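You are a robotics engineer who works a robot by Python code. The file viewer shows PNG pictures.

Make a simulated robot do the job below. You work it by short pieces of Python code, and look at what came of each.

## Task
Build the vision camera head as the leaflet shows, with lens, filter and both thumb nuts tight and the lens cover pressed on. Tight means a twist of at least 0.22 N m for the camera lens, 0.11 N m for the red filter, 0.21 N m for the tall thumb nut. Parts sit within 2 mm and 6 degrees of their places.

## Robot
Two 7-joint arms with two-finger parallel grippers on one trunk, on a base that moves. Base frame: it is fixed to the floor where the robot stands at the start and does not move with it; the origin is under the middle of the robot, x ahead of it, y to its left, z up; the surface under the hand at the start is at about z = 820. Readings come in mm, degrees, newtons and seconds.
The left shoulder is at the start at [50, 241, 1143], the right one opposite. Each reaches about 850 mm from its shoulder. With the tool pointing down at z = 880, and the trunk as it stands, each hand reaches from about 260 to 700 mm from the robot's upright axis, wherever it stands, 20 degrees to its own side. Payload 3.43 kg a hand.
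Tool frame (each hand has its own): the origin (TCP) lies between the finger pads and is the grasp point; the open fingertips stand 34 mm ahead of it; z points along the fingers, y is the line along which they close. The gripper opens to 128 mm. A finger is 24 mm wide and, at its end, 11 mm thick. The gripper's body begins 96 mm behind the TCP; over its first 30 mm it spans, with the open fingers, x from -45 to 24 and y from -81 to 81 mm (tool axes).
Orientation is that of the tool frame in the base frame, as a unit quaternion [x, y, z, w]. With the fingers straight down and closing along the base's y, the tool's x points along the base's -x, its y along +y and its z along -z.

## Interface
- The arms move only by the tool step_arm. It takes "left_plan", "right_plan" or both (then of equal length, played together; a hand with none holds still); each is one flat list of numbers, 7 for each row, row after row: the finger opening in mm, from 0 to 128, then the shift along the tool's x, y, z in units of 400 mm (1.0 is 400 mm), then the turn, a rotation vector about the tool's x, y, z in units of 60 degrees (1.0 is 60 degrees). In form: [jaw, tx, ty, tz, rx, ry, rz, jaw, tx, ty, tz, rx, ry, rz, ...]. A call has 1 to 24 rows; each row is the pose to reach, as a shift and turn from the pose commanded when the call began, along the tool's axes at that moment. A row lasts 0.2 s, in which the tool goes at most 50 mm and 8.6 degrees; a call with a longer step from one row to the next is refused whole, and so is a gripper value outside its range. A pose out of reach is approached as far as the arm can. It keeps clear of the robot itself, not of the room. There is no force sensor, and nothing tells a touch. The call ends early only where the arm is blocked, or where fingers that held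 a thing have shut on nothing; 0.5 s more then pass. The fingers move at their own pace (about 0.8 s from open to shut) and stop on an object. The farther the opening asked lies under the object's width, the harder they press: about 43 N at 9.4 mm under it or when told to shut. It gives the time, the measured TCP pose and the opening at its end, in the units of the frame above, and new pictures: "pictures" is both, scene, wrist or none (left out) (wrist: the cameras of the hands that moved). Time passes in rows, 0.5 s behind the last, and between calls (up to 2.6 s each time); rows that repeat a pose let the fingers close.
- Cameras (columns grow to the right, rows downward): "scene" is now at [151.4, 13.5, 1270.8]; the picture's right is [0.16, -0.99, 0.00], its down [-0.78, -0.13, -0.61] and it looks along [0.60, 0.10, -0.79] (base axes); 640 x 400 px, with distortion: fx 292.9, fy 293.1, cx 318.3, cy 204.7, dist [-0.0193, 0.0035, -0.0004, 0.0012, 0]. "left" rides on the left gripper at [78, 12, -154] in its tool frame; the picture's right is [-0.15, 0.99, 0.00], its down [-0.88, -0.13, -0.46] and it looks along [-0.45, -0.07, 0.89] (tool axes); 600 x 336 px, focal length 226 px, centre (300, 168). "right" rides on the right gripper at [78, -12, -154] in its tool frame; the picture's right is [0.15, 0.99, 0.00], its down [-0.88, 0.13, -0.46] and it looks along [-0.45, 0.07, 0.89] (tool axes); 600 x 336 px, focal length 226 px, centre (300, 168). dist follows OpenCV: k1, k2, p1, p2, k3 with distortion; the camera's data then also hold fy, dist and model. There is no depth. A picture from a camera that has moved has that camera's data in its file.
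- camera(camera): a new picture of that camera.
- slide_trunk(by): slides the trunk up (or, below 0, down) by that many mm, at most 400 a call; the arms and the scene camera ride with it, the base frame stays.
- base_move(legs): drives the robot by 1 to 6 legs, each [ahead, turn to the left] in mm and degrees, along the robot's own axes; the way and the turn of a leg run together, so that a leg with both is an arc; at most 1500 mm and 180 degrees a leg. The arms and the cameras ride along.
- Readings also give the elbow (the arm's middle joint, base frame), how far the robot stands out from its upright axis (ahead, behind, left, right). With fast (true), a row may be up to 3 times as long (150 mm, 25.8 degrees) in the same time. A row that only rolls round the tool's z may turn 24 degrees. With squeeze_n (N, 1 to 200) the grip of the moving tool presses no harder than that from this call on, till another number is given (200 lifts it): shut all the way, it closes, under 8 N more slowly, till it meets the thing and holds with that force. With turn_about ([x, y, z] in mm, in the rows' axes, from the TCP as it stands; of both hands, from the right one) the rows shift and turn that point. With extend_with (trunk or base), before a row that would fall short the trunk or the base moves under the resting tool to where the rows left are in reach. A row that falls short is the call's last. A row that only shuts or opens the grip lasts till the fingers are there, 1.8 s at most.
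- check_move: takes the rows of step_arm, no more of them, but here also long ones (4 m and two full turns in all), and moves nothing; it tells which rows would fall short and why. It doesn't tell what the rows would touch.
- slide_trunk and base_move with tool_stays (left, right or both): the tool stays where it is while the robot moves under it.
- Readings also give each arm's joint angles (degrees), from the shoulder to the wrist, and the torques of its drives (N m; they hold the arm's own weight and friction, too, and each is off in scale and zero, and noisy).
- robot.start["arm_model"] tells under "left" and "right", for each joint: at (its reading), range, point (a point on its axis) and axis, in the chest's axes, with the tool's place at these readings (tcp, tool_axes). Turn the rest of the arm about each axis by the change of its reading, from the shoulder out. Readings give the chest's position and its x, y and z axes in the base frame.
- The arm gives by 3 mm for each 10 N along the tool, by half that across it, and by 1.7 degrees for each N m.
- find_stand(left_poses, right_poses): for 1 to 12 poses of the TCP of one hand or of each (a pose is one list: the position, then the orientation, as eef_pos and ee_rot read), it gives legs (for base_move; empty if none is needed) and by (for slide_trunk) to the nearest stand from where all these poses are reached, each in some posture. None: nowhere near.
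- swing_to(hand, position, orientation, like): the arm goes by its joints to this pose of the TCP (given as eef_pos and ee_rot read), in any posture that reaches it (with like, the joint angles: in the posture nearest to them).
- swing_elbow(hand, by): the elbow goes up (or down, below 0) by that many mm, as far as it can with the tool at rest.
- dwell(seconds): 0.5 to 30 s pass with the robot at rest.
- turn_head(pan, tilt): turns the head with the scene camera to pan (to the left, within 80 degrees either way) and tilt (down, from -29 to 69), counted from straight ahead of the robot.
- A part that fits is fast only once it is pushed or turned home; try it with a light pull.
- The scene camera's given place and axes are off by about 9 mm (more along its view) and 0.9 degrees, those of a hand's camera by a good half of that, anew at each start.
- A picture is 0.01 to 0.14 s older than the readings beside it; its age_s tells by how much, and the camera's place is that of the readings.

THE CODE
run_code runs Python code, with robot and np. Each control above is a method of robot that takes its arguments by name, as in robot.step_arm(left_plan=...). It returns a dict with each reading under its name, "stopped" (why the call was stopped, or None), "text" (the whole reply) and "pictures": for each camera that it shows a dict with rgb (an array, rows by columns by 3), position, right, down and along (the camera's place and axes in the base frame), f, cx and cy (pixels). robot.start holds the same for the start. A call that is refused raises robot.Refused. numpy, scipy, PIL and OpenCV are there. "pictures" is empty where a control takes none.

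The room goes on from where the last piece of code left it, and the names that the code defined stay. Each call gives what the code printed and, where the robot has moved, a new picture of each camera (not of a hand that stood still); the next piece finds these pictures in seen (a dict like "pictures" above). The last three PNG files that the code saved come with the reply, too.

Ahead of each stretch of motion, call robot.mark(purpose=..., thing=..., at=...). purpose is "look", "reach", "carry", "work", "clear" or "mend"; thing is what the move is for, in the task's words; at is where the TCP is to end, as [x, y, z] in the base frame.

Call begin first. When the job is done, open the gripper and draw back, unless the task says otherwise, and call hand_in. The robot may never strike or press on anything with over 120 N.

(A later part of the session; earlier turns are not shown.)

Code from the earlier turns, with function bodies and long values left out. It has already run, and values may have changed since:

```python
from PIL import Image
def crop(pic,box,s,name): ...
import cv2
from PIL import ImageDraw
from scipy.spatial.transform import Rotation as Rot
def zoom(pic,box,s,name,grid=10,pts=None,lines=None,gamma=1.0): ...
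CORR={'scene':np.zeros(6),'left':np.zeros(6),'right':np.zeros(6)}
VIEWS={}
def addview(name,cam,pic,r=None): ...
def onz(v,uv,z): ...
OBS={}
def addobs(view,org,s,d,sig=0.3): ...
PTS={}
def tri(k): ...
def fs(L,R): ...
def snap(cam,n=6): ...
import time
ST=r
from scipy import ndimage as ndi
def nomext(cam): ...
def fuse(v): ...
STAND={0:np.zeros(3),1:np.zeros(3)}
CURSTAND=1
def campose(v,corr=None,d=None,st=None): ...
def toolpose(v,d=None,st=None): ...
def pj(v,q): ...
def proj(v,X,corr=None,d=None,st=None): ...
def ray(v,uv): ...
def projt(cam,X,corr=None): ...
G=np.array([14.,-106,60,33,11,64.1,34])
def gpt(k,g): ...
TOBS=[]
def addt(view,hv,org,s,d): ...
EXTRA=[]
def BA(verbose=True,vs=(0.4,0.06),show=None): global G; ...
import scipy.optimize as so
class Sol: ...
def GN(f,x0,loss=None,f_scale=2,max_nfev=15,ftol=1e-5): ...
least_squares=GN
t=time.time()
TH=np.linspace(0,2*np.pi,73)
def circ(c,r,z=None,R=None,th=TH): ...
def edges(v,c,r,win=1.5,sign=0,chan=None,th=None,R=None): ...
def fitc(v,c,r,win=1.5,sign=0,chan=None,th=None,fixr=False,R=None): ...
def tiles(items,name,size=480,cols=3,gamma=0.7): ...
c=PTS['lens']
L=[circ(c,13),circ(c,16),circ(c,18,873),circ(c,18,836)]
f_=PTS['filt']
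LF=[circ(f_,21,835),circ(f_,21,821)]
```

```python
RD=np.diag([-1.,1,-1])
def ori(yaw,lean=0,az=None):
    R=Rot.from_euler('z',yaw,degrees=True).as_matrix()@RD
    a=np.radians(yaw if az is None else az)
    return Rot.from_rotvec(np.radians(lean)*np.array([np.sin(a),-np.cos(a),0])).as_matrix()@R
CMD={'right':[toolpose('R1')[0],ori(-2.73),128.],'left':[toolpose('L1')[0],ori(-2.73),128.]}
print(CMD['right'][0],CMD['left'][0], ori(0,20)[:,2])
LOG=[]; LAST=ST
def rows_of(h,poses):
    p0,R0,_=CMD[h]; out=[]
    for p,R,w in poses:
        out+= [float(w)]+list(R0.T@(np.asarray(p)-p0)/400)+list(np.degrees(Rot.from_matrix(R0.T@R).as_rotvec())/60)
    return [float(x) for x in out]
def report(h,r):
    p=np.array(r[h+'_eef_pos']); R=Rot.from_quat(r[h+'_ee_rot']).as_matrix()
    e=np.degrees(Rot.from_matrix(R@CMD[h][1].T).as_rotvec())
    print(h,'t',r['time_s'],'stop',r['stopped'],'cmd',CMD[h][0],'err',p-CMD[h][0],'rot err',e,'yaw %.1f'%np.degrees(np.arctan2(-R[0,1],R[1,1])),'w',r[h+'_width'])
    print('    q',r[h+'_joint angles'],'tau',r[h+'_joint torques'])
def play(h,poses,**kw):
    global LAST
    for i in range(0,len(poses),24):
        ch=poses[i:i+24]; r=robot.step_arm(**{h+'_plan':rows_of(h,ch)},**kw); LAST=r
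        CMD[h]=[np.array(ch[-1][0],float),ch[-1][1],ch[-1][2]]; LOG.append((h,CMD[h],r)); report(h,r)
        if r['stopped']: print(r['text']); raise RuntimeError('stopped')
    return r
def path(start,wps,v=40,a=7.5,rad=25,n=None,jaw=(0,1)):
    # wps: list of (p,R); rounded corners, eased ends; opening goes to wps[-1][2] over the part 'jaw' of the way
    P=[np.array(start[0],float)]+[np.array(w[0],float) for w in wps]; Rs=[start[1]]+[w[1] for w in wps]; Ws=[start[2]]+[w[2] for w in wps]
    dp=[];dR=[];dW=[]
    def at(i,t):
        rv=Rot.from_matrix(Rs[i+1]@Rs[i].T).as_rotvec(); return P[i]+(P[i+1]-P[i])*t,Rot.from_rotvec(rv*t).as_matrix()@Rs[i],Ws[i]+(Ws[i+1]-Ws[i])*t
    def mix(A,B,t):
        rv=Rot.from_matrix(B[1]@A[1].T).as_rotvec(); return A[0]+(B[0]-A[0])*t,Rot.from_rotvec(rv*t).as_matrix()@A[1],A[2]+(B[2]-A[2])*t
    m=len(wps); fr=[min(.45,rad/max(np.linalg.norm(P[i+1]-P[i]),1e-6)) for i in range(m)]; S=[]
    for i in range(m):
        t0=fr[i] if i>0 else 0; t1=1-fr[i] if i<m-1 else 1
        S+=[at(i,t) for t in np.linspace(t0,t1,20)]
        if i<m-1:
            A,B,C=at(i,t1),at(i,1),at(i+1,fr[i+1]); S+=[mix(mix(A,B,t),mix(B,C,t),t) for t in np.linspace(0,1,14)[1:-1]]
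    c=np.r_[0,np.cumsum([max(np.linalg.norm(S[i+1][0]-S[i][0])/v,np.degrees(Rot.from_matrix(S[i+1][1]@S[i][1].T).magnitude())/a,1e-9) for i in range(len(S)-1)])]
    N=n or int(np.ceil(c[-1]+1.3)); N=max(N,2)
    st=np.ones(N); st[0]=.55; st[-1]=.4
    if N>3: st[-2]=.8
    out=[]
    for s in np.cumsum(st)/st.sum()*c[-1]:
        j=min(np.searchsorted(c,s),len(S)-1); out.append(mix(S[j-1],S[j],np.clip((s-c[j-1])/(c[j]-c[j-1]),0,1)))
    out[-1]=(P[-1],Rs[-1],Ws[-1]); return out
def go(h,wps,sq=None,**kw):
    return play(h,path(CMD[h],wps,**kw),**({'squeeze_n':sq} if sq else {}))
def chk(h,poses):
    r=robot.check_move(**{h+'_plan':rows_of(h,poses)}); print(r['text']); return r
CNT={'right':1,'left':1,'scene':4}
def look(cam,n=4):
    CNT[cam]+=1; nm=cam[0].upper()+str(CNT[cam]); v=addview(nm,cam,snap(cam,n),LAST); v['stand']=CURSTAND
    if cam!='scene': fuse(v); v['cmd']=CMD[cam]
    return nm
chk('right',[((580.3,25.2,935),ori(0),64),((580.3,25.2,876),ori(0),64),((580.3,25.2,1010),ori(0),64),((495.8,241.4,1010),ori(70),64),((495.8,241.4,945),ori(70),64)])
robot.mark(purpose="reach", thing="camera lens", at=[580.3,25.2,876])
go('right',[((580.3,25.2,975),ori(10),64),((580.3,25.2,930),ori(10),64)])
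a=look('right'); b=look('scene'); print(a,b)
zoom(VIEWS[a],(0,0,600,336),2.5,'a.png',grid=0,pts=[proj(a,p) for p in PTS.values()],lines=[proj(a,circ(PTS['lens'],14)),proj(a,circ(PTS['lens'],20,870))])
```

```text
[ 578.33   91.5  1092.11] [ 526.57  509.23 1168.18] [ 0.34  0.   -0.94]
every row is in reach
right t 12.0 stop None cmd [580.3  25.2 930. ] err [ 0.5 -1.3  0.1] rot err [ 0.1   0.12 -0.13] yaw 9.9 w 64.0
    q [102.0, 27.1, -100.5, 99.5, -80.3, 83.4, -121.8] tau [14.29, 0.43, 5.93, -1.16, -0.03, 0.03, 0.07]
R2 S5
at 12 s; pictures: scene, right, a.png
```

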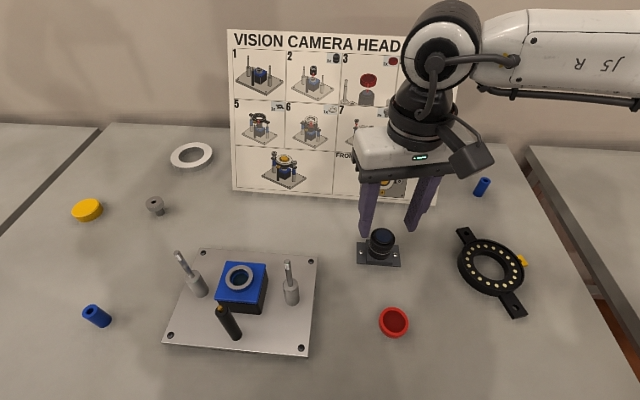

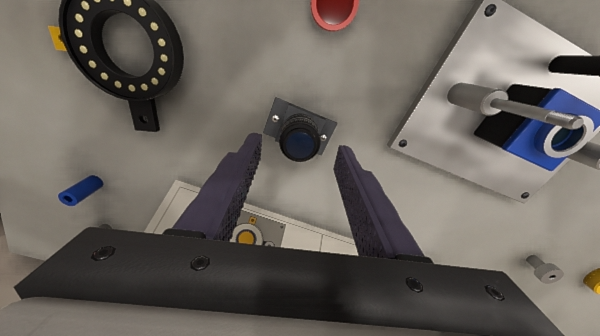

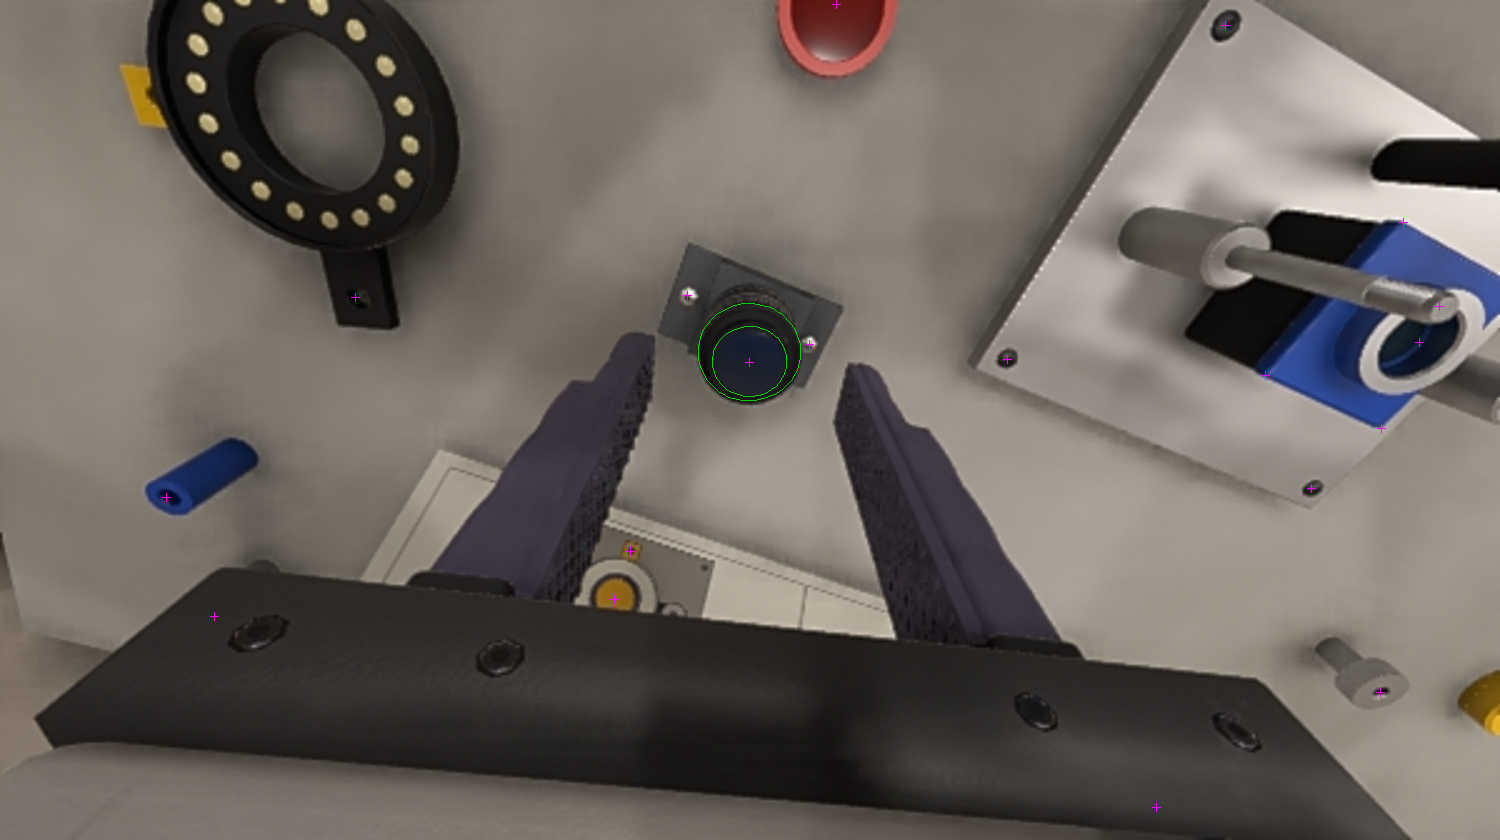

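```python
FE={'NL':(4.5,1,None),'NR':(4.5,1,None),'FL':(4.5,1,None),'FR':(4.5,1,None),'mount':(19.3,-1,[1,0,0]),'filt':(16.3,1,[1,0,0]),'spL':(4.2,1,[0,0,1]),'spR':(4.2,1,[0,0,1]),'cover':(24.1,0,None),'lens':(14,-1,[-.5,0,1])}
def auto(v,keys,win=2,sig=.25,pr=True):
    for k in keys:
        r,sg,ch=FE[k]; c,rr,e,n=fitc(v,PTS[k],r,win,sg,ch)
        ok=n>25 and abs(rr-r)<1.2 and e<.5
        if pr: print(v,k,c-PTS[k],rr,e,n,'' if ok else 'REJ')
        if ok: OBS[v,k]=(proj(v,c),sig)
for v,ks in dict(S0='NL NR FL FR mount',S1='NL NR FL FR mount',S4='NL NR FL FR mount',R0='NL NR FL mount lens',R1='NL FL FR mount lens',L0='NL NR FL',L1='NL NR FL FR mount',R2='NR FL FR spR lens').items(): auto(v,ks.split())
tiles([('R2',PTS[k],h,[]) for k,h in (('postR',25),('hL',15),('hR',15),('nutL',25),('lfp',25),('rF',20))],'a.png')
```

```text
S0 NL [-0.5  -0.36  0.  ] 4.88 0.19 60 
S0 NR [-0.48 -0.18  0.  ] 4.85 0.01 60 
S0 FL [-0.62 -0.31  0.  ] 4.82 0.23 60 
S0 FR [-0.45 -0.27  0.  ] 4.7 0.06 60 
S0 mount [0.47 0.2  0.  ] 19.05 0.22 57 
S1 NL [-0.17 -0.55  0.  ] 4.99 0.22 60 
S1 NR [-0.54 -0.18  0.  ] 4.98 0.13 60 
S1 FL [-0.41 -0.26  0.  ] 5.11 0.25 60 
S1 FR [-0.25 -0.27  0.  ] 4.72 0.35 60 
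S1 mount [0.49 0.12 0.  ] 19.13 0.09 60 
S4 NL [-0.45 -0.17  0.  ] 4.93 0.12 60 
S4 NR [-0.4   0.07  0.  ] 4.78 0.13 60 
S4 FL [-0.87 -0.33  0.  ] 5.06 0.2 60 
S4 FR [-0.5  -0.06  0.  ] 4.86 0.18 60 
S4 mount [0.2  0.06 0.  ] 19.12 0.13 60 
R0 NL [0.37 0.45 0.  ] 4.75 0.16 60 
R0 NR [0.31 0.06 0.  ] 4.5 0.16 60 
R0 FL [0.11 0.41 0.  ] 4.95 0.25 60 
R0 mount [0.84 0.64 0.  ] 19.34 0.16 60 
R0 lens [0.54 0.36 0.  ] 12.86 0.35 58 
R1 NL [0.31 0.08 0.  ] 4.69 0.15 60 
R1 FL [ 0.04 -0.06  0.  ] 4.62 0.19 60 
R1 FR [ 0.02 -0.09  0.  ] 4.49 0.14 60 
R1 mount [0.56 0.25 0.  ] 19.35 0.13 60 
R1 lens [ 0.95 -0.83  0.  ] 14.03 0.26 58 
L0 NL [0.73 0.21 0.  ] 3.43 0.06 60 
L0 NR [0.07 0.04 0.  ] 3.98 0.01 60 
L0 FL [ 0.69 -0.38  0.  ] 3.96 0.06 60 
L1 NL [0.4  0.13 0.  ] 3.79 0.01 60 
L1 NR [0.46 0.   0.  ] 4.13 0.16 60 
L1 FL [ 0.6  -0.14  0.  ] 3.8 0.18 60 
L1 FR [ 0.78 -0.72  0.  ] 4.18 0.02 60 
L1 mount [ 0.82 -0.54  0.  ] 19.58 0.01 56 
R2 NR [0.19 0.21 0.  ] 4.87 0.09 60 
R2 FL [-0.33  0.53  0.  ] 5.09 0.17 60 
R2 FR [-0.29  0.01  0.  ] 4.72 0.1 60 
R2 spR [-1.11  1.91  0.  ] 4.09 0.21 60 
R2 lens [0.51 0.32 0.  ] 13.1 0.09 60
at 12 s; pictures: a.png
```

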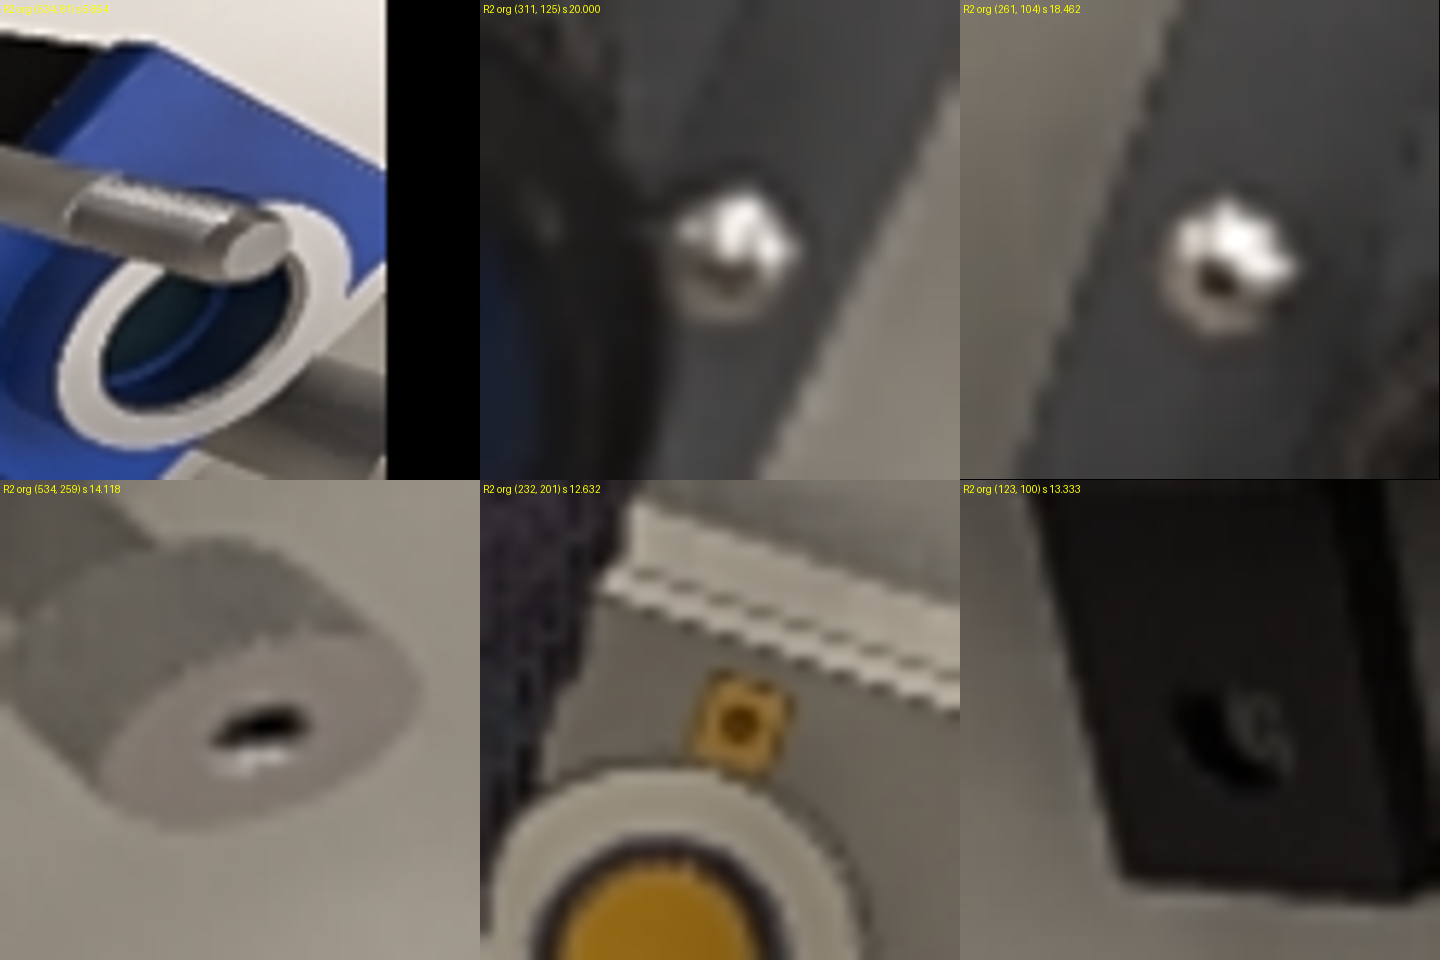

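```python
def tobs(v,k,org,s,xy,sig=.4): OBS[v,k]=(np.array([(xy[0]%480)/s+org[0]-.5,(xy[1]%480)/s+org[1]-.5]),sig)
tobs('R2','postR',(534,81),5.854,(256,250),.5); tobs('R2','hL',(311,125),20,(735,255),.5); tobs('R2','hR',(261,104),18.462,(1226,267),.5)
tobs('R2','nutL',(534,259),14.118,(260,736)); tobs('R2','lfp',(232,201),12.632,(741,724),.3); tobs('R2','rF',(123,100),13.333,(1233,740),.5)
c,rr,e,n=fitc('R2',PTS['mount'],19.3,2,-1,[1,0,0],th=np.arange(-130,60,4)); print(c,rr,e,n); OBS['R2','mount']=(proj('R2',c),.4)
for k in list(OBS):
    if k[1] in ('bFL','bFR','bNL','bNR'): OBS[k]=(OBS[k][0],.9)
    if k[1] in ('postL','postR') and k[0] not in ('R1','R2'): OBS[k]=(OBS[k][0],.9)
BA(show=['lens','mount','postL','postR','pin','hL','hR','FL','NR','filt','spR'])
p,R=toolpose('R2'); print(p,p-CMD['right'][0],np.degrees(Rot.from_matrix(R@CMD['right'][1].T).as_rotvec()),VIEWS['R2']['d'],'lens in tool',R.T@(PTS['lens']-p))
c=PTS['lens']; tiles([('R2',c-[0,0,20],40,[]),('R2',c-[0,0,20],40,[circ(c,13.3),circ(c,17),circ(c,20,869),circ(c,19,835)])],'a.png',size=700,gamma=.45)
```

```text
[495.54 242.28 892.35] 19.4 0.09 41
cost 54.4 291 G [  23.38 -104.96   53.14   29.16   11.49   64.69   33.78] stand {0: array([ 0.34, -0.44,  0.05]), 1: array([0., 0., 0.])}
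scene [ 1.03  3.84 10.88 -0.45 -0.17 -0.79] [0.6  0.86 1.   0.1  0.08 0.07]
left [ 3.2   4.36  1.68 -0.22 -0.09 -0.27] [0.15 0.4  0.83 0.09 0.06 0.05]
right [ 0.32 -1.04  7.66  0.25  0.15 -0.06] [0.15 0.38 0.82 0.09 0.06 0.05]
tool res [0.31 0.19 0.88 0.4  0.33 0.13 0.44 0.86 0.61 0.46 0.37 0.43 0.84 0.77 1.35 0.57 0.55 0.65 0.62 1.13 1.27 0.48 0.18 0.19 0.28 0.45 0.36 0.26]
FL [571.87 330.61 831.35] [0.62 0.49 0.92] L0:0.3 L1:0.2 R0:0.1 R1:0.1 R2:0.1 S0:0.1 S1:0.0 S4:0.3
NR [421.24 152.53 831.34] [0.56 0.39 0.92] L0:0.0 L1:0.1 R0:0.1 R2:0.1 S0:0.1 S1:0.1 S4:0.1
filt [460.14  17.64 832.28] [0.66 0.58 1.31] L1:0.2 R0:0.2 R1:0.1 S0:0.1 S4:0.3
hL [583.33  55.57 823.19] [0.74 0.52 1.35] L1:0.2 R0:0.1 R1:0.5 R2:0.2 S0:0.1 S4:0.4
hR [579.12  -4.7  823.41] [0.88 0.57 1.81] R0:0.4 R1:0.2 R2:0.1 S0:0.1 S4:0.1
lens [581.85  25.24 877.14] [0.57 0.41 1.07] L1:0.5 R0:0.2 R1:0.5 R2:0.0 S0:0.2 S4:0.3
mount [496.48 241.49 891.02] [0.49 0.39 0.89] L0:0.2 L1:0.1 R0:0.2 R1:0.2 R2:0.1 S0:0.0 S1:0.1 S4:0.0
pin [436.67 245.58 929.57] [0.55 0.47 0.96] L0:0.2 L1:0.1 R0:0.3 R1:0.3 S0:0.3 S1:0.2 S4:0.1
postL [501.43 313.5  944.56] [0.57 0.5  0.87] L0:1.7 R0:0.7 R1:0.1 S0:0.6 S1:0.4 S4:0.5
postR [491.48 169.49 944.56] [0.49 0.41 0.87] L1:1.4 R0:0.4 R1:0.4 R2:0.5 S0:0.2 S1:0.2 S4:0.7
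spR [ 735.54 -206.07  858.31] [1.44 1.31 1.65] R0:0.2 R1:0.4 R2:0.1 S4:0.2
[580.97  23.91 930.19] [ 0.67 -1.29  0.19] [ 0.09  0.04 -0.13] [-0.21 -0.11 -0.16 -0.01 -0.04 -0.01] lens in tool [-1.13  1.07 53.05]
at 12 s; pictures: a.png
```

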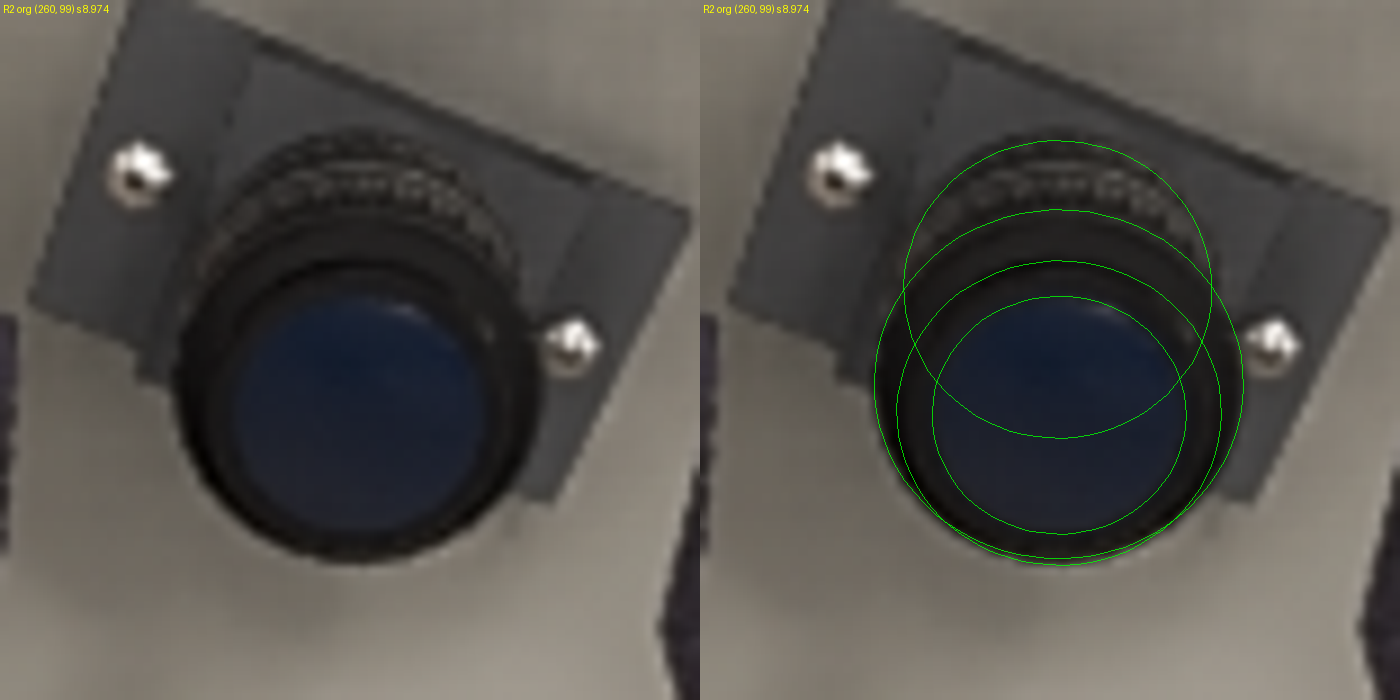

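```python
CMD['right'][0]=CMD['right'][0]+[0.5,-1.1,0.15]
tp=(581.4,25.2,875)
play('right',path(CMD['right'],[(tp,ori(10),64)],v=25)+[(tp,ori(10),0)],squeeze_n=20)
a=look('right'); print(a)
zoom(VIEWS[a],(220,110,380,250),7,'a.png',grid=0,gamma=.5,lines=[proj(a,circ(PTS['lens'],13.3)),proj(a,circ(PTS['lens'],20,869))])
zoom(VIEWS['R2'],(215,120,385,200),8,'b.png',grid=0,gamma=.5)
```

```text
right t 15.2 stop None cmd [581.4  25.2 875. ] err [-2.3 -1.8  2.1] rot err [ 0.    0.   -0.13] yaw 9.9 w 38.7
    q [96.6, 26.6, -103.5, 99.5, -85.9, 78.6, -120.8] tau [14.31, -0.39, 5.87, -0.65, 0.0, 0.14, 0.07]
R3
at 15 s; pictures: scene, right, a.png, b.png
```

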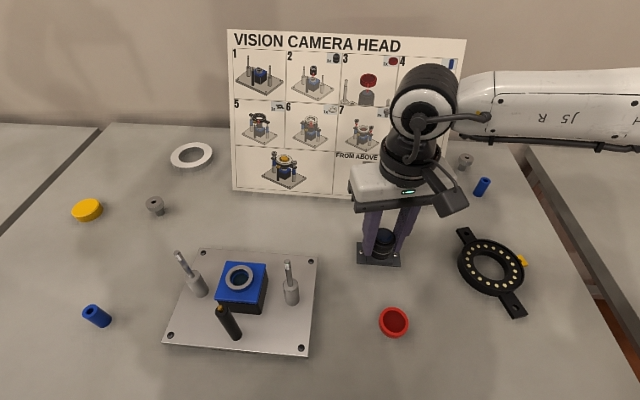

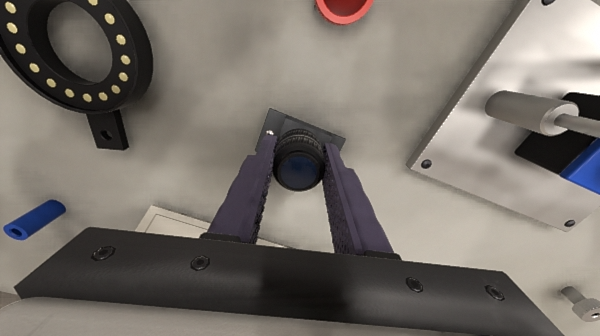

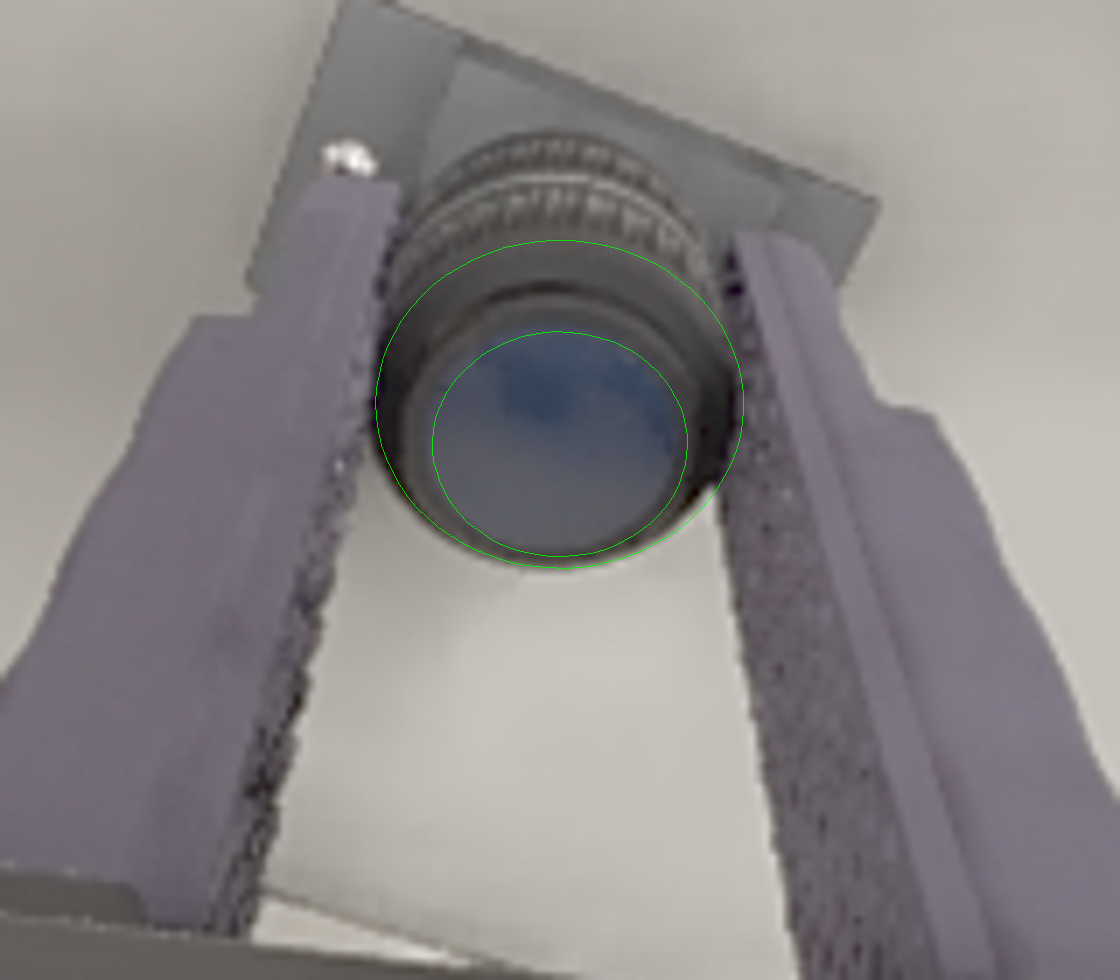

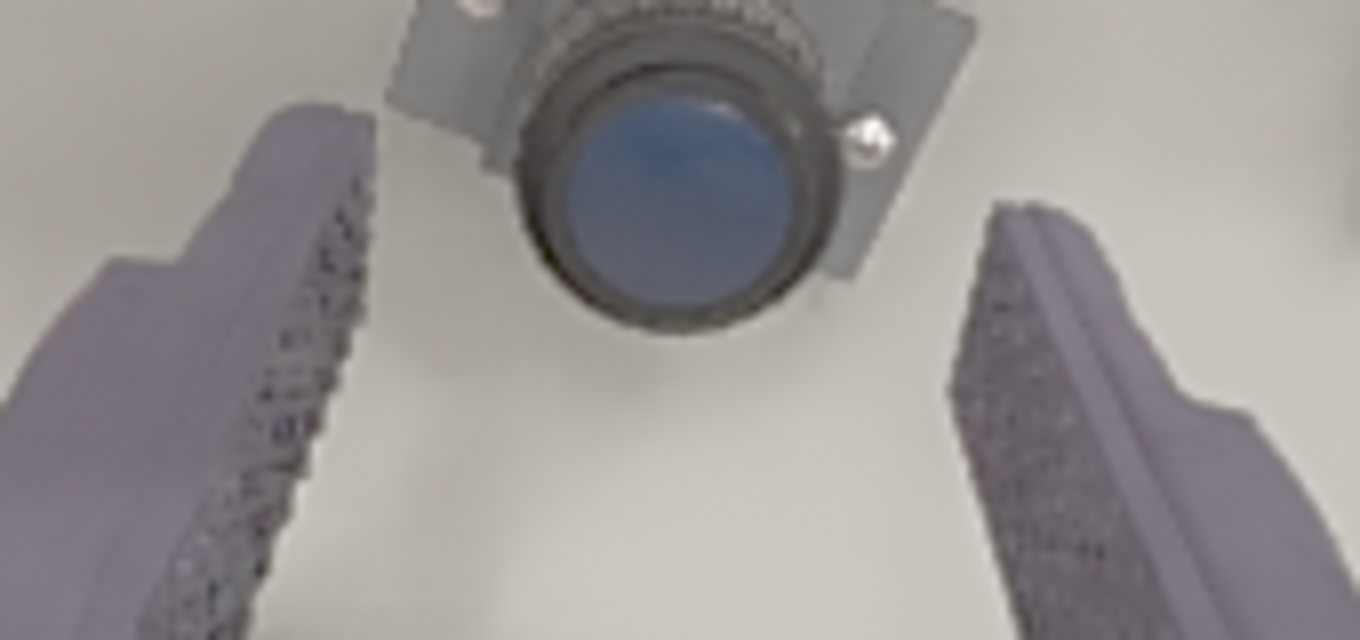

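```python
AM=robot.start['arm_model']
def fk(h,q,full=False):
    m=AM[h]; R=np.eye(3); t=np.zeros(3); ax=[]; pt=[]
    for i in range(7):
        a=np.array(m['axis'][i],float); a/=np.linalg.norm(a); c=np.array(m['point'][i],float); ax.append(R@a); pt.append(R@c+t)
        Ri=cv2.Rodrigues(a*np.radians(q[i]-m['at'][i]))[0]; t=R@(c-Ri@c)+t; R=R@Ri
    p=R@np.array(m['tcp'])+t; Rt=R@np.array(m['tool_axes']).T
    return (p,Rt,np.array(ax),np.array(pt)) if full else (p,Rt)
def cmpv(n):
    v=VIEWS[n]; h=v['cam']; pc,Rc=nomext(h); Rt=Rot.from_quat(v['tq']).as_matrix(); c=v['cmd'][0] if 'cmd' in v else v['tp']; r=v['r']
    p,_=fk(h,r[h+'_joint angles']); pw=np.array(r['chest position'])+np.array(r['chest axes']).T@p
    print(n,'tcp',v['tp']-c,'cam',np.array(v['position'])-Rt@pc-c,'fk',pw-c,'vis',toolpose(v)[0]-c,'chest',r['chest position'],r['chest axes'][0],r['robot x, y, heading'],r['trunk travel left (down, up)'])
auto('R3',['FR','FL','spR'])
c,rr,e,n=fitc('R3',PTS['filt'],16.3,2,1,[1,0,0]); print(c-PTS['filt'],rr,e,n)
VIEWS['R3']['loose']=3
def gpt(k,g):
    w=128.3
    if ':' in k: k,w=k.split(':'); w=float(w)
    y=g[5]-(128.3-w)/2
    return {'s1':[g[0],-g[2],g[1]],'s2':[g[0],-g[3],g[1]],'s3':[g[0],g[3],g[1]],'s4':[g[0],g[2],g[1]],'a':[g[4],-y,g[6]],'b':[-g[4],-y,g[6]],'c':[g[4],y,g[6]],'d':[-g[4],y,g[6]]}[k]
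addt('right',None,(215,120),8,{'a:64':(377,113,.5),'c:64':(995,200,.5),'d:64':(946,391,.5)})
BA(show=['lens','mount'])
for n in ('R0','R1','R2','R3','L0','L1'): cmpv(n)
print([VIEWS[n]['position'] for n in ('S4','S5')], seen['scene']['position'], seen['right']['position'],VIEWS['R3']['position'])
print([ (l[2]['left_eef_pos']) for l in LOG])
```

```text
R3 FR [-0.82 -0.39  0.  ] 4.91 0.12 60 
R3 FL [-0.7  -0.15  0.  ] 5.23 0.26 60 
R3 spR [-0.6  -0.66  0.  ] 3.93 0.14 54 
[ 0.03 -0.2   0.  ] 16.34 0.06 20
cost 55.5 303 G [  23.34 -105.06   53.17   29.18   11.52   64.77   33.79] stand {0: array([ 0.3 , -0.45,  0.05]), 1: array([0., 0., 0.])}
scene [ 0.98  3.81 10.73 -0.45 -0.16 -0.8 ] [0.6  0.85 0.98 0.1  0.08 0.07]
left [ 3.21  4.44  1.57 -0.21 -0.09 -0.27] [0.14 0.39 0.81 0.09 0.06 0.05]
right [ 0.32 -0.97  7.56  0.25  0.15 -0.06] [0.14 0.38 0.8  0.09 0.06 0.05]
tool res [0.35 0.17 0.69 0.49 0.32 0.15 0.35 0.91 0.62 0.47 0.36 0.44 0.7  0.81 1.46 0.47 0.56 0.65 0.61 1.15 1.19 0.5  0.21 0.18 0.27 0.45 0.39 0.3  0.35 0.8  0.33]
lens [581.83  25.18 877.19] [0.55 0.39 1.06] L1:0.5 R0:0.2 R1:0.5 R2:0.0 S0:0.2 S4:0.3
mount [496.45 241.47 891.06] [0.47 0.38 0.87] L0:0.2 L1:0.1 R0:0.2 R1:0.2 R2:0.1 S0:0.0 S1:0.1 S4:0.0
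R0 tcp [0. 0. 0.] cam [ 1.2   0.36 -0.88] fk [ 0.03 -0.31  0.51] vis [ 0.89 -0.06 -0.3 ] chest [0.2, -0.2, 1143.5] [1.0, 0.0, 0.0] [-1.0, -0.1, -0.1] [-315.0, 86.0]
R1 tcp [0. 0. 0.] cam [-1.04  1.61 -0.2 ] fk [-1.37  0.74  0.64] vis [-0.6   1.31 -0.3 ] chest [139.1, 134.3, 1144.0] [0.9988, -0.0492, -0.0002] [137.9, 133.4, -2.7] [-315.0, 86.0]
R2 tcp [ 0.   -0.2  -0.05] cam [ 0.24  0.48 -0.17] fk [-0.3  -1.68  1.74] vis [ 0.11 -0.23  0.03] chest [139.3, 133.8, 1143.3] [0.9988, -0.0495, 0.0] [138.0, 133.4, -2.7] [-315.0, 86.0]
R3 tcp [-2.3 -1.8  2.1] cam [-1.13 -1.1   0.2 ] fk [-1.32 -2.15  2.95] vis [-0.94 -1.07  1.  ] chest [139.2, 133.9, 1143.3] [0.9988, -0.0495, 0.0] [138.0, 133.4, -2.7] [-315.0, 86.0]
L0 tcp [0. 0. 0.] cam [ 0.57 -0.51  1.24] fk [-0.1  -0.75  0.77] vis [ 0.44 -0.29  0.89] chest [0.2, -0.2, 1143.5] [1.0, 0.0, 0.0] [-1.0, -0.1, -0.1] [-315.0, 86.0]
L1 tcp [0. 0. 0.] cam [ 0.28 -0.3  -0.15] fk [-0.65 -0.65 -0.25] vis [ 0.17 -0.17 -0.22] chest [139.1, 134.3, 1144.0] [0.9988, -0.0492, -0.0002] [137.9, 133.4, -2.7] [-315.0, 86.0]
[array([ 296.9,  131.1, 1277.4]), array([ 296.9,  131.1, 1276.5])] [ 296.9  131.2 1276.5] [ 505.7   -0.6 1028.8] [ 505.7   -0.6 1028.8]
[[526.5, 509.5, 1168.5], [526.5, 509.5, 1168.4]]
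at 15 s; pictures: none, as the robot has not moved
```

```python
robot.mark(purpose="carry", thing="camera lens", at=[496,240.5,944])
M=PTS['mount']; off=np.array([-1.5,0,0])
tp=np.array([M[0],M[1],962])-ori(68)@off
ps=path(CMD['right'],[((581.4,25.2,900),ori(10),0)],v=15)[:-1]
ps+=path(ps[-1],[((581,30,1020),ori(25),0),((tp[0],tp[1],1020),ori(66),0),(tp,ori(68),0)],rad=40)
play('right',ps)
a=look('right'); print(a)
def overlay(a,name='a.png',lines=None,s=2.5):
    H,W=VIEWS[a]['rgb'].shape[:2]
    zoom(VIEWS[a],(0,0,W,H),s,name,grid=0,gamma=.8,pts=[proj(a,p) for p in PTS.values()],lines=[proj(a,l) for l in lines] if lines else None)
overlay(a); cmpv(a)
```

```text
right t 18.3 stop None cmd [495.89 240.08 962.  ] err [0.61 0.32 1.6 ] rot err [-0.13  0.19 -0.17] yaw 67.8 w 38.7
    q [103.7, -8.2, -93.0, 85.2, -75.9, 86.4, -158.1] tau [13.26, 2.34, 6.35, -1.51, 0.16, 0.16, 0.02]
R4
R4 tcp [0.61 0.32 1.6 ] cam [ 0.13 -0.31  0.17] fk [-0.02 -0.99  1.45] vis [0.35 0.12 0.94] chest [139.4, 134.0, 1143.2] [0.9988, -0.0495, -0.0001] [137.9, 133.4, -2.7] [-315.0, 86.0]
at 18 s; pictures: scene, right, a.png
```

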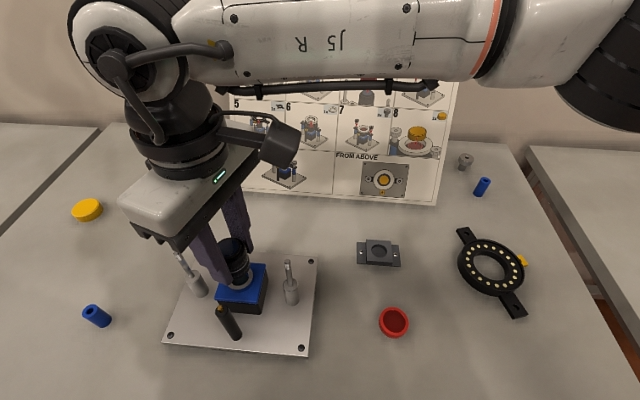

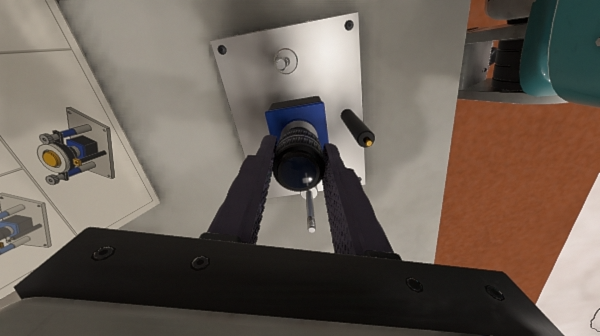

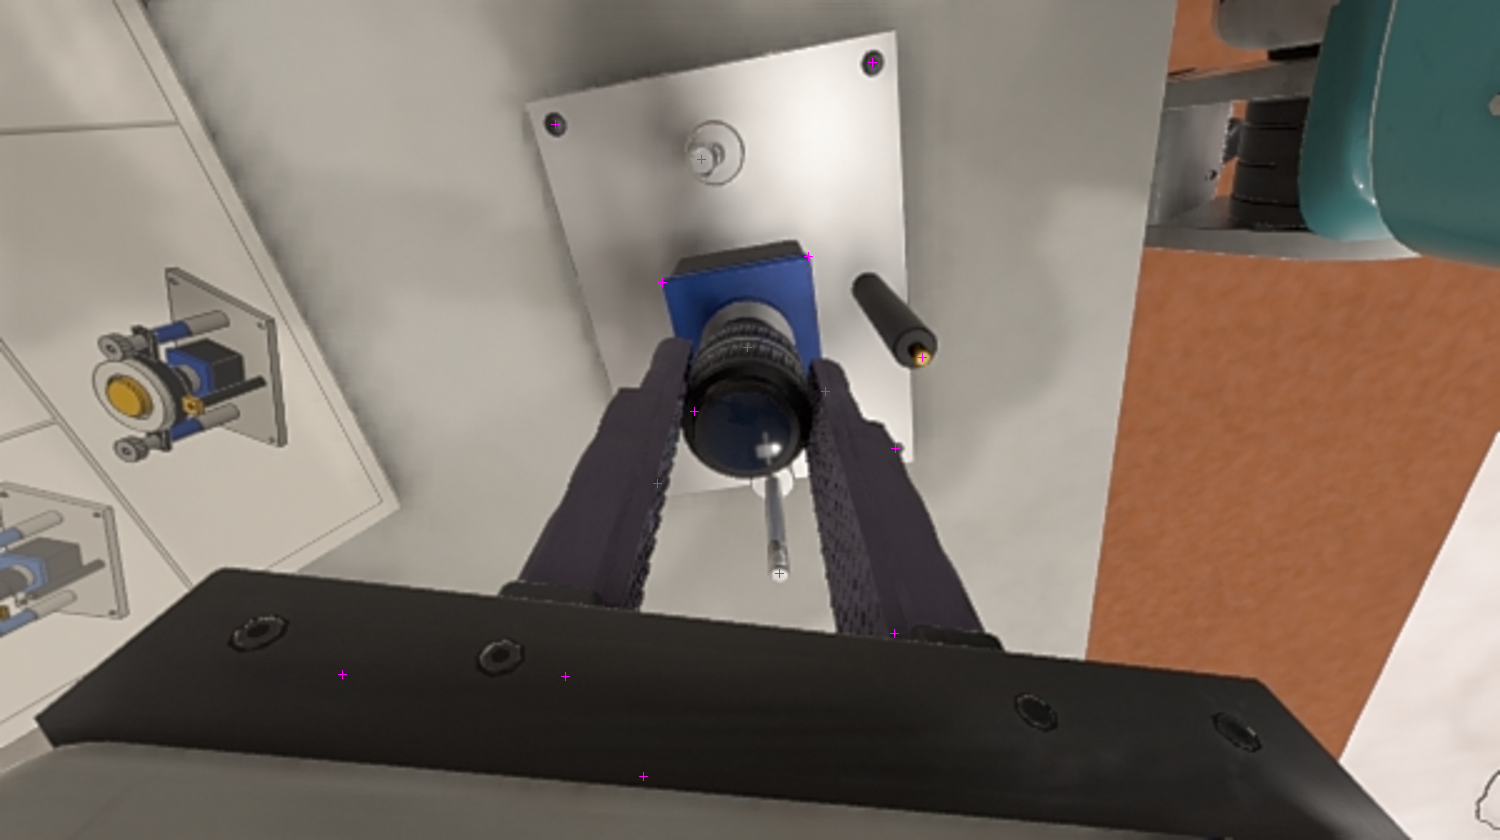

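```python
FE['postL']=(3.1,-1,None); FE['postR']=(3.1,-1,None); FE['pin']=(2.6,-1,[1,0,-1])
auto('R4',['FR','NR','postL','pin'])
b=look('scene'); c_=look('left')
BA(show=['lens','mount','postL','postR','pin'])
p3,R3=toolpose('R3'); LT=R3.T@(PTS['lens']-p3); print('lens in tool at grasp',LT)
p,R=toolpose('R4'); c=p+R@LT
print(fitc('R3',PTS['lens'],17,2,1,None,th=np.arange(-40,60,3),fixr=True)[0]-PTS['lens'])
cc=fitc('R4',c,17,2,1,None,th=np.arange(18,118,3),fixr=True); print(cc,R.T@(cc[0]-p)); c=cc[0]
print('lens-mount',c-PTS['mount'],p-CMD['right'][0])
L=[circ(c,13.3),circ(c,17),circ(c-[0,0,8.5],20),circ(c-[0,0,45],19.5),circ(c-[0,0,53],12.5),circ(PTS['mount'],19.3)]
tiles([(v,c-[0,0,30],55,l) for l in (L,[]) for v in ('R4',b,c_)],'a.png',gamma=.5)
tiles([('R4',PTS[k],15,[circ(PTS[k],3.1)]) for k in ('postR','postL','pin')],'b.png',gamma=1)
zoom(VIEWS['R4'],(25,95,130,195),10,'c.png',grid=0)
```

```text
R4 FR [-0.1   0.11  0.  ] 4.71 0.1 60 
R4 NR [-0.23  0.32  0.  ] 4.65 0.01 60 
R4 postL [0.22 0.84 0.  ] 3.0 0.05 60 
R4 pin [0.02 0.4  0.  ] 2.4 0.01 60 
cost 56.4 311 G [  23.34 -105.12   53.17   29.18   11.52   64.79   33.8 ] stand {0: array([ 0.33, -0.37,  0.05]), 1: array([0., 0., 0.])}
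scene [ 0.96  3.67 10.61 -0.46 -0.16 -0.79] [0.59 0.83 0.88 0.1  0.08 0.07]
left [ 3.22  4.47  1.51 -0.2  -0.1  -0.26] [0.14 0.38 0.75 0.09 0.06 0.05]
right [ 0.31 -0.93  7.49  0.27  0.15 -0.06] [0.14 0.36 0.74 0.08 0.06 0.05]
tool res [0.34 0.17 0.72 0.5  0.33 0.14 0.37 0.87 0.62 0.46 0.34 0.45 0.73 0.79 1.48 0.44 0.55 0.64 0.61 1.14 1.16 0.53 0.19 0.18 0.27 0.43 0.4  0.31 0.34 0.84 0.38]
lens [581.74  25.26 877.36] [0.49 0.37 1.04] L1:0.5 R0:0.2 R1:0.5 R2:0.0 S0:0.2 S4:0.3
mount [496.42 241.55 891.26] [0.36 0.34 0.83] L0:0.2 L1:0.1 R0:0.1 R1:0.2 R2:0.2 S0:0.1 S1:0.1 S4:0.1
pin [436.65 245.66 929.77] [0.39 0.38 0.87] L0:0.1 L1:0.0 R0:0.3 R1:0.3 R4:0.0 S0:0.3 S1:0.1 S4:0.1
postL [501.43 313.64 944.89] [0.4  0.45 0.81] L0:1.7 R0:0.8 R1:0.1 R4:0.1 S0:0.7 S1:0.4 S4:0.6
postR [491.37 169.46 944.89] [0.38 0.37 0.81] L1:1.5 R0:0.4 R1:0.3 R2:0.5 S0:0.2 S1:0.2 S4:0.7
lens in tool at grasp [-1.49  0.81 -1.27]
[-0.52 -1.36  0.  ]
(array([496.83, 240.6 , 964.01]), 17, 0.16, 33) [-0.7  -0.37 -1.28]
lens-mount [ 0.41 -0.95 72.75] [0.33 0.01 0.73]
at 18 s; pictures: a.png, b.png, c.png
```

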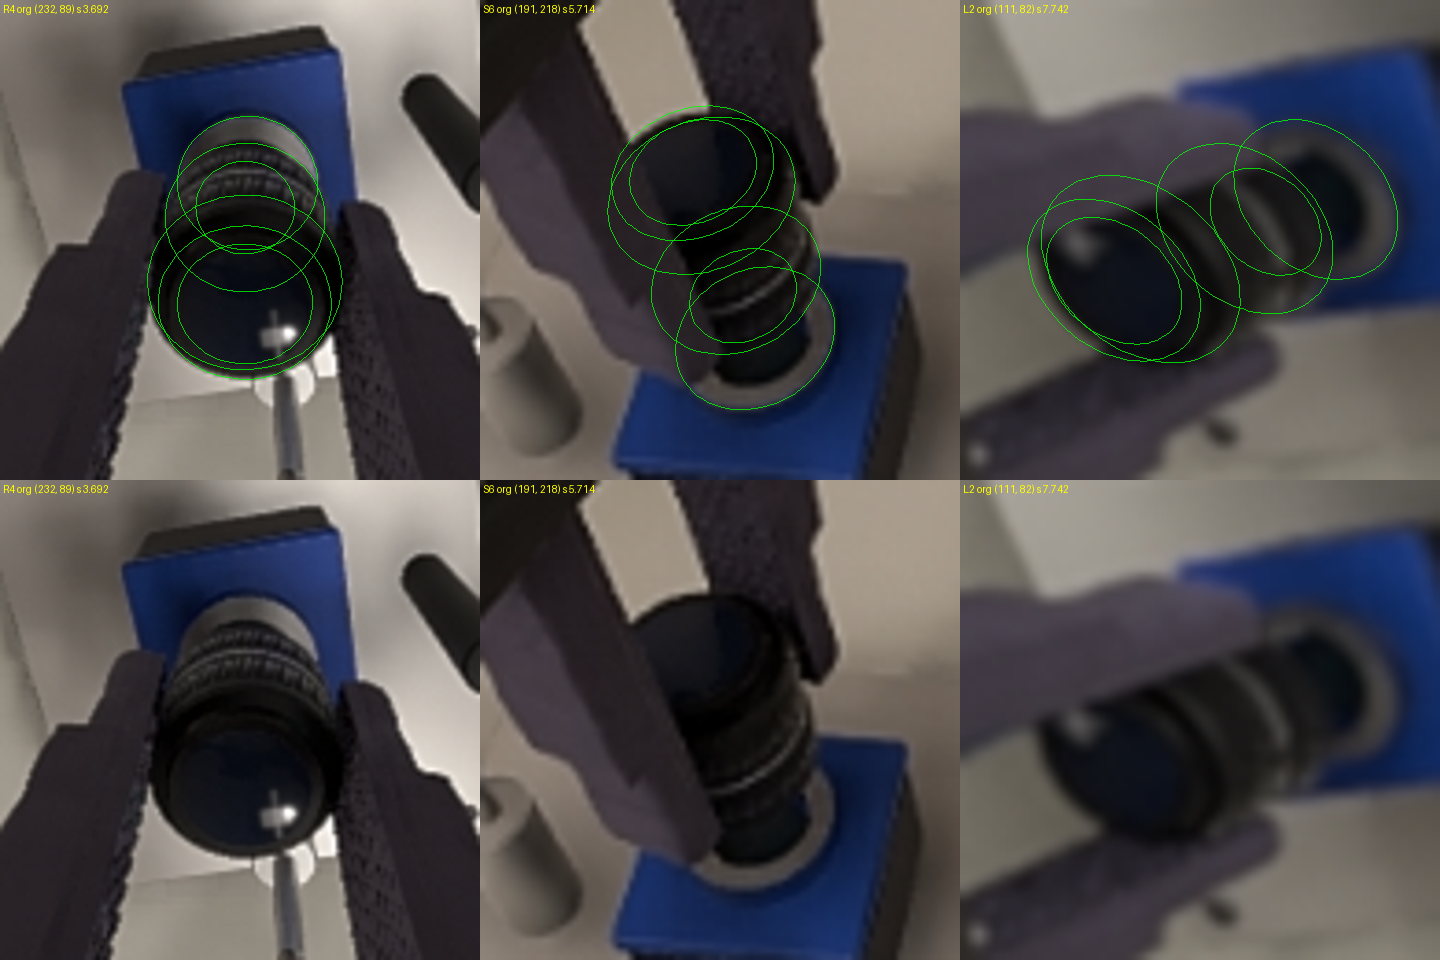

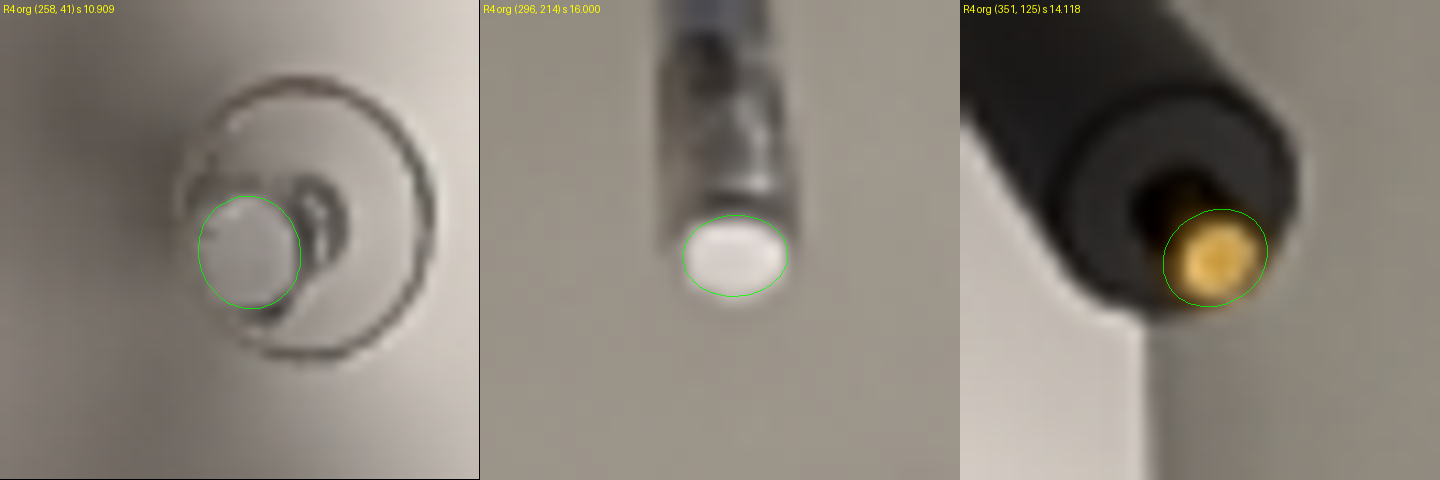

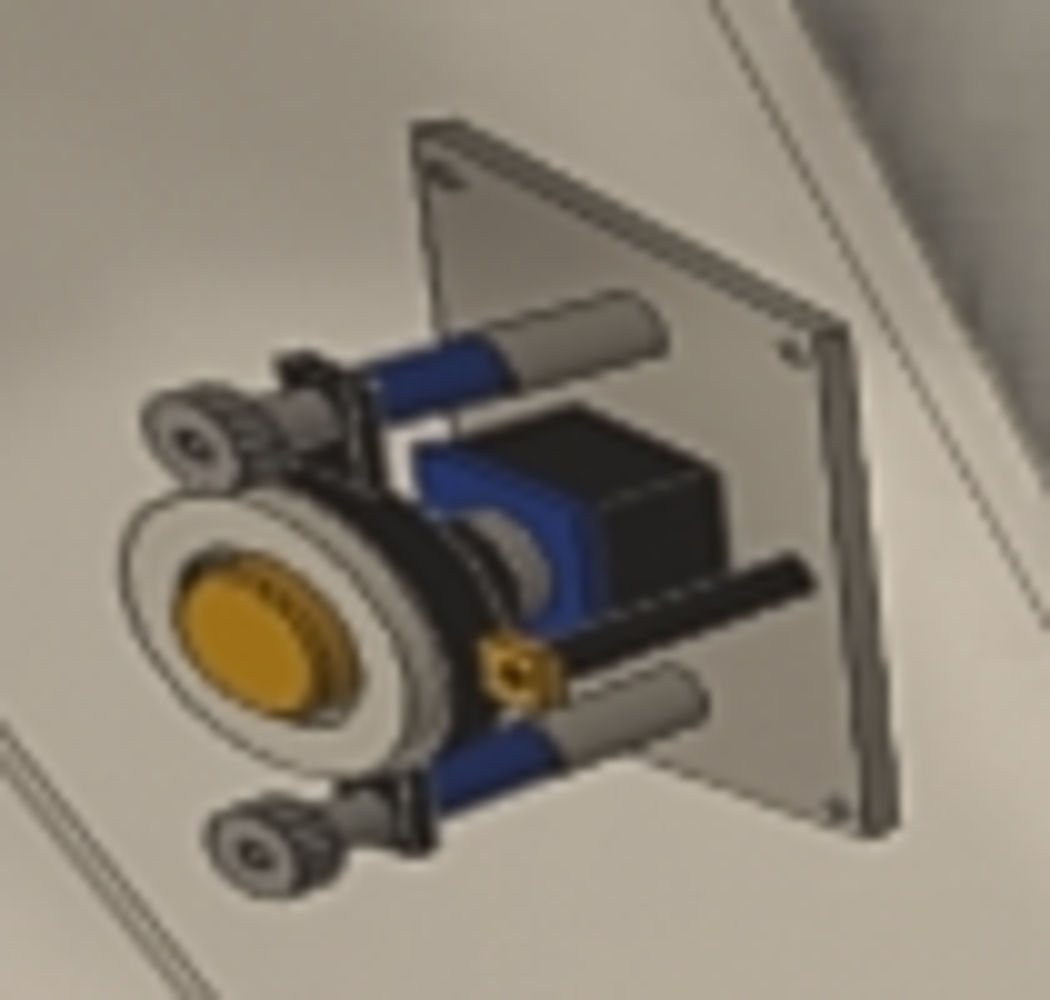

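```python
def loc(n,keys=None,pr=False,win=2):
    v=VIEWS[n]; H,W=v['rgb'].shape[:2]
    if keys is None:
        keys=[]
        for k in ('NL','NR','FL','FR'):
            u=proj(v,PTS[k])
            if 6<u[0]<W-6 and 6<u[1]<H-6 and not hidden(v,PTS[k],6): keys.append(k)
    auto(n,keys,win=win,pr=pr)
    ks=[k for (vv,k) in OBS if vv==n and k in PTS]
    if ks:
        f=lambda d:np.r_[np.concatenate([(proj(v,PTS[k],None,d)-OBS[n,k][0])/OBS[n,k][1] for k in ks]),d/np.array([.55]*3+[.06]*3)]
        v['d']=GN(f,np.zeros(6)).x
    s=' '.join('%s:%.1f'%(k,np.linalg.norm(proj(v,PTS[k])-OBS[n,k][0])) for k in ks)
    if v['cam']=='scene': print(n,v['d'],s); return
    p,R=toolpose(v); print(n,'tool',p,'-cmd',p-v['cmd'][0],np.degrees(Rot.from_matrix(R@v['cmd'][1].T).as_rotvec()),s); return p,R
def hidden(v,X,m=5,held=22):
    if v['cam']=='scene': return False
    p,R=toolpose(v); c=R.T@(campose(v)[0]-p); x=R.T@(X-p); Q=c+(x-c)*np.linspace(0,1,300)[:,None]; w=v['w']/2
    fing=(np.abs(Q[:,0])<12+m)&(np.abs(Q[:,1])>w-m)&(np.abs(Q[:,1])<w+np.where(Q[:,2]>0,12,19)+m)&(Q[:,2]<34)
    body=(Q[:,0]<24+m/3)&(Q[:,2]<-96)&(np.abs(Q[:,1])<80)
    part=(np.hypot(Q[:,0],Q[:,1])<w+m)&(Q[:,2]<45)&(Q[:,2]>0)
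    return bool(fing.any() or body.any() or part.any())
tp=CMD['right'][0]+[-0.3,0.55,0]
go('right',[((tp[0],tp[1],952),ori(68),0),((tp[0],tp[1],940.5),ori(68),0)],v=5)
a=look('right'); p,R=loc(a)
cc=fitc(a,p+R@LT,17,2,1,None,th=np.arange(18,118,3),fixr=True); print(cc,R.T@(cc[0]-p),cc[0]-PTS['mount']); c=cc[0]
b=look('scene'); c_=look('left')
tiles([(v,c-[0,0,30],55,[]) for v in (a,b,c_)],'a.png',gamma=.5)
```

```text
right t 19.8 stop None cmd [495.59 240.63 940.5 ] err [-0.29 -0.03  0.7 ] rot err [-0.13  0.19 -0.17] yaw 67.8 w 38.7
    q [101.7, -8.5, -94.9, 85.9, -77.7, 84.4, -157.5] tau [12.9, 1.39, 6.1, -1.4, -0.04, 0.02, 0.11]
R5 tool [495.3  241.2  940.83] -cmd [-0.29  0.57  0.33] [-0.12  0.24 -0.17] NR:0.2 FR:0.2
(array([495.8 , 241.79, 942.1 ]), 17, 0.19, 27) [-0.73 -0.23 -1.28] [-0.62  0.25 50.85]
at 20 s; pictures: scene, right, a.png
```

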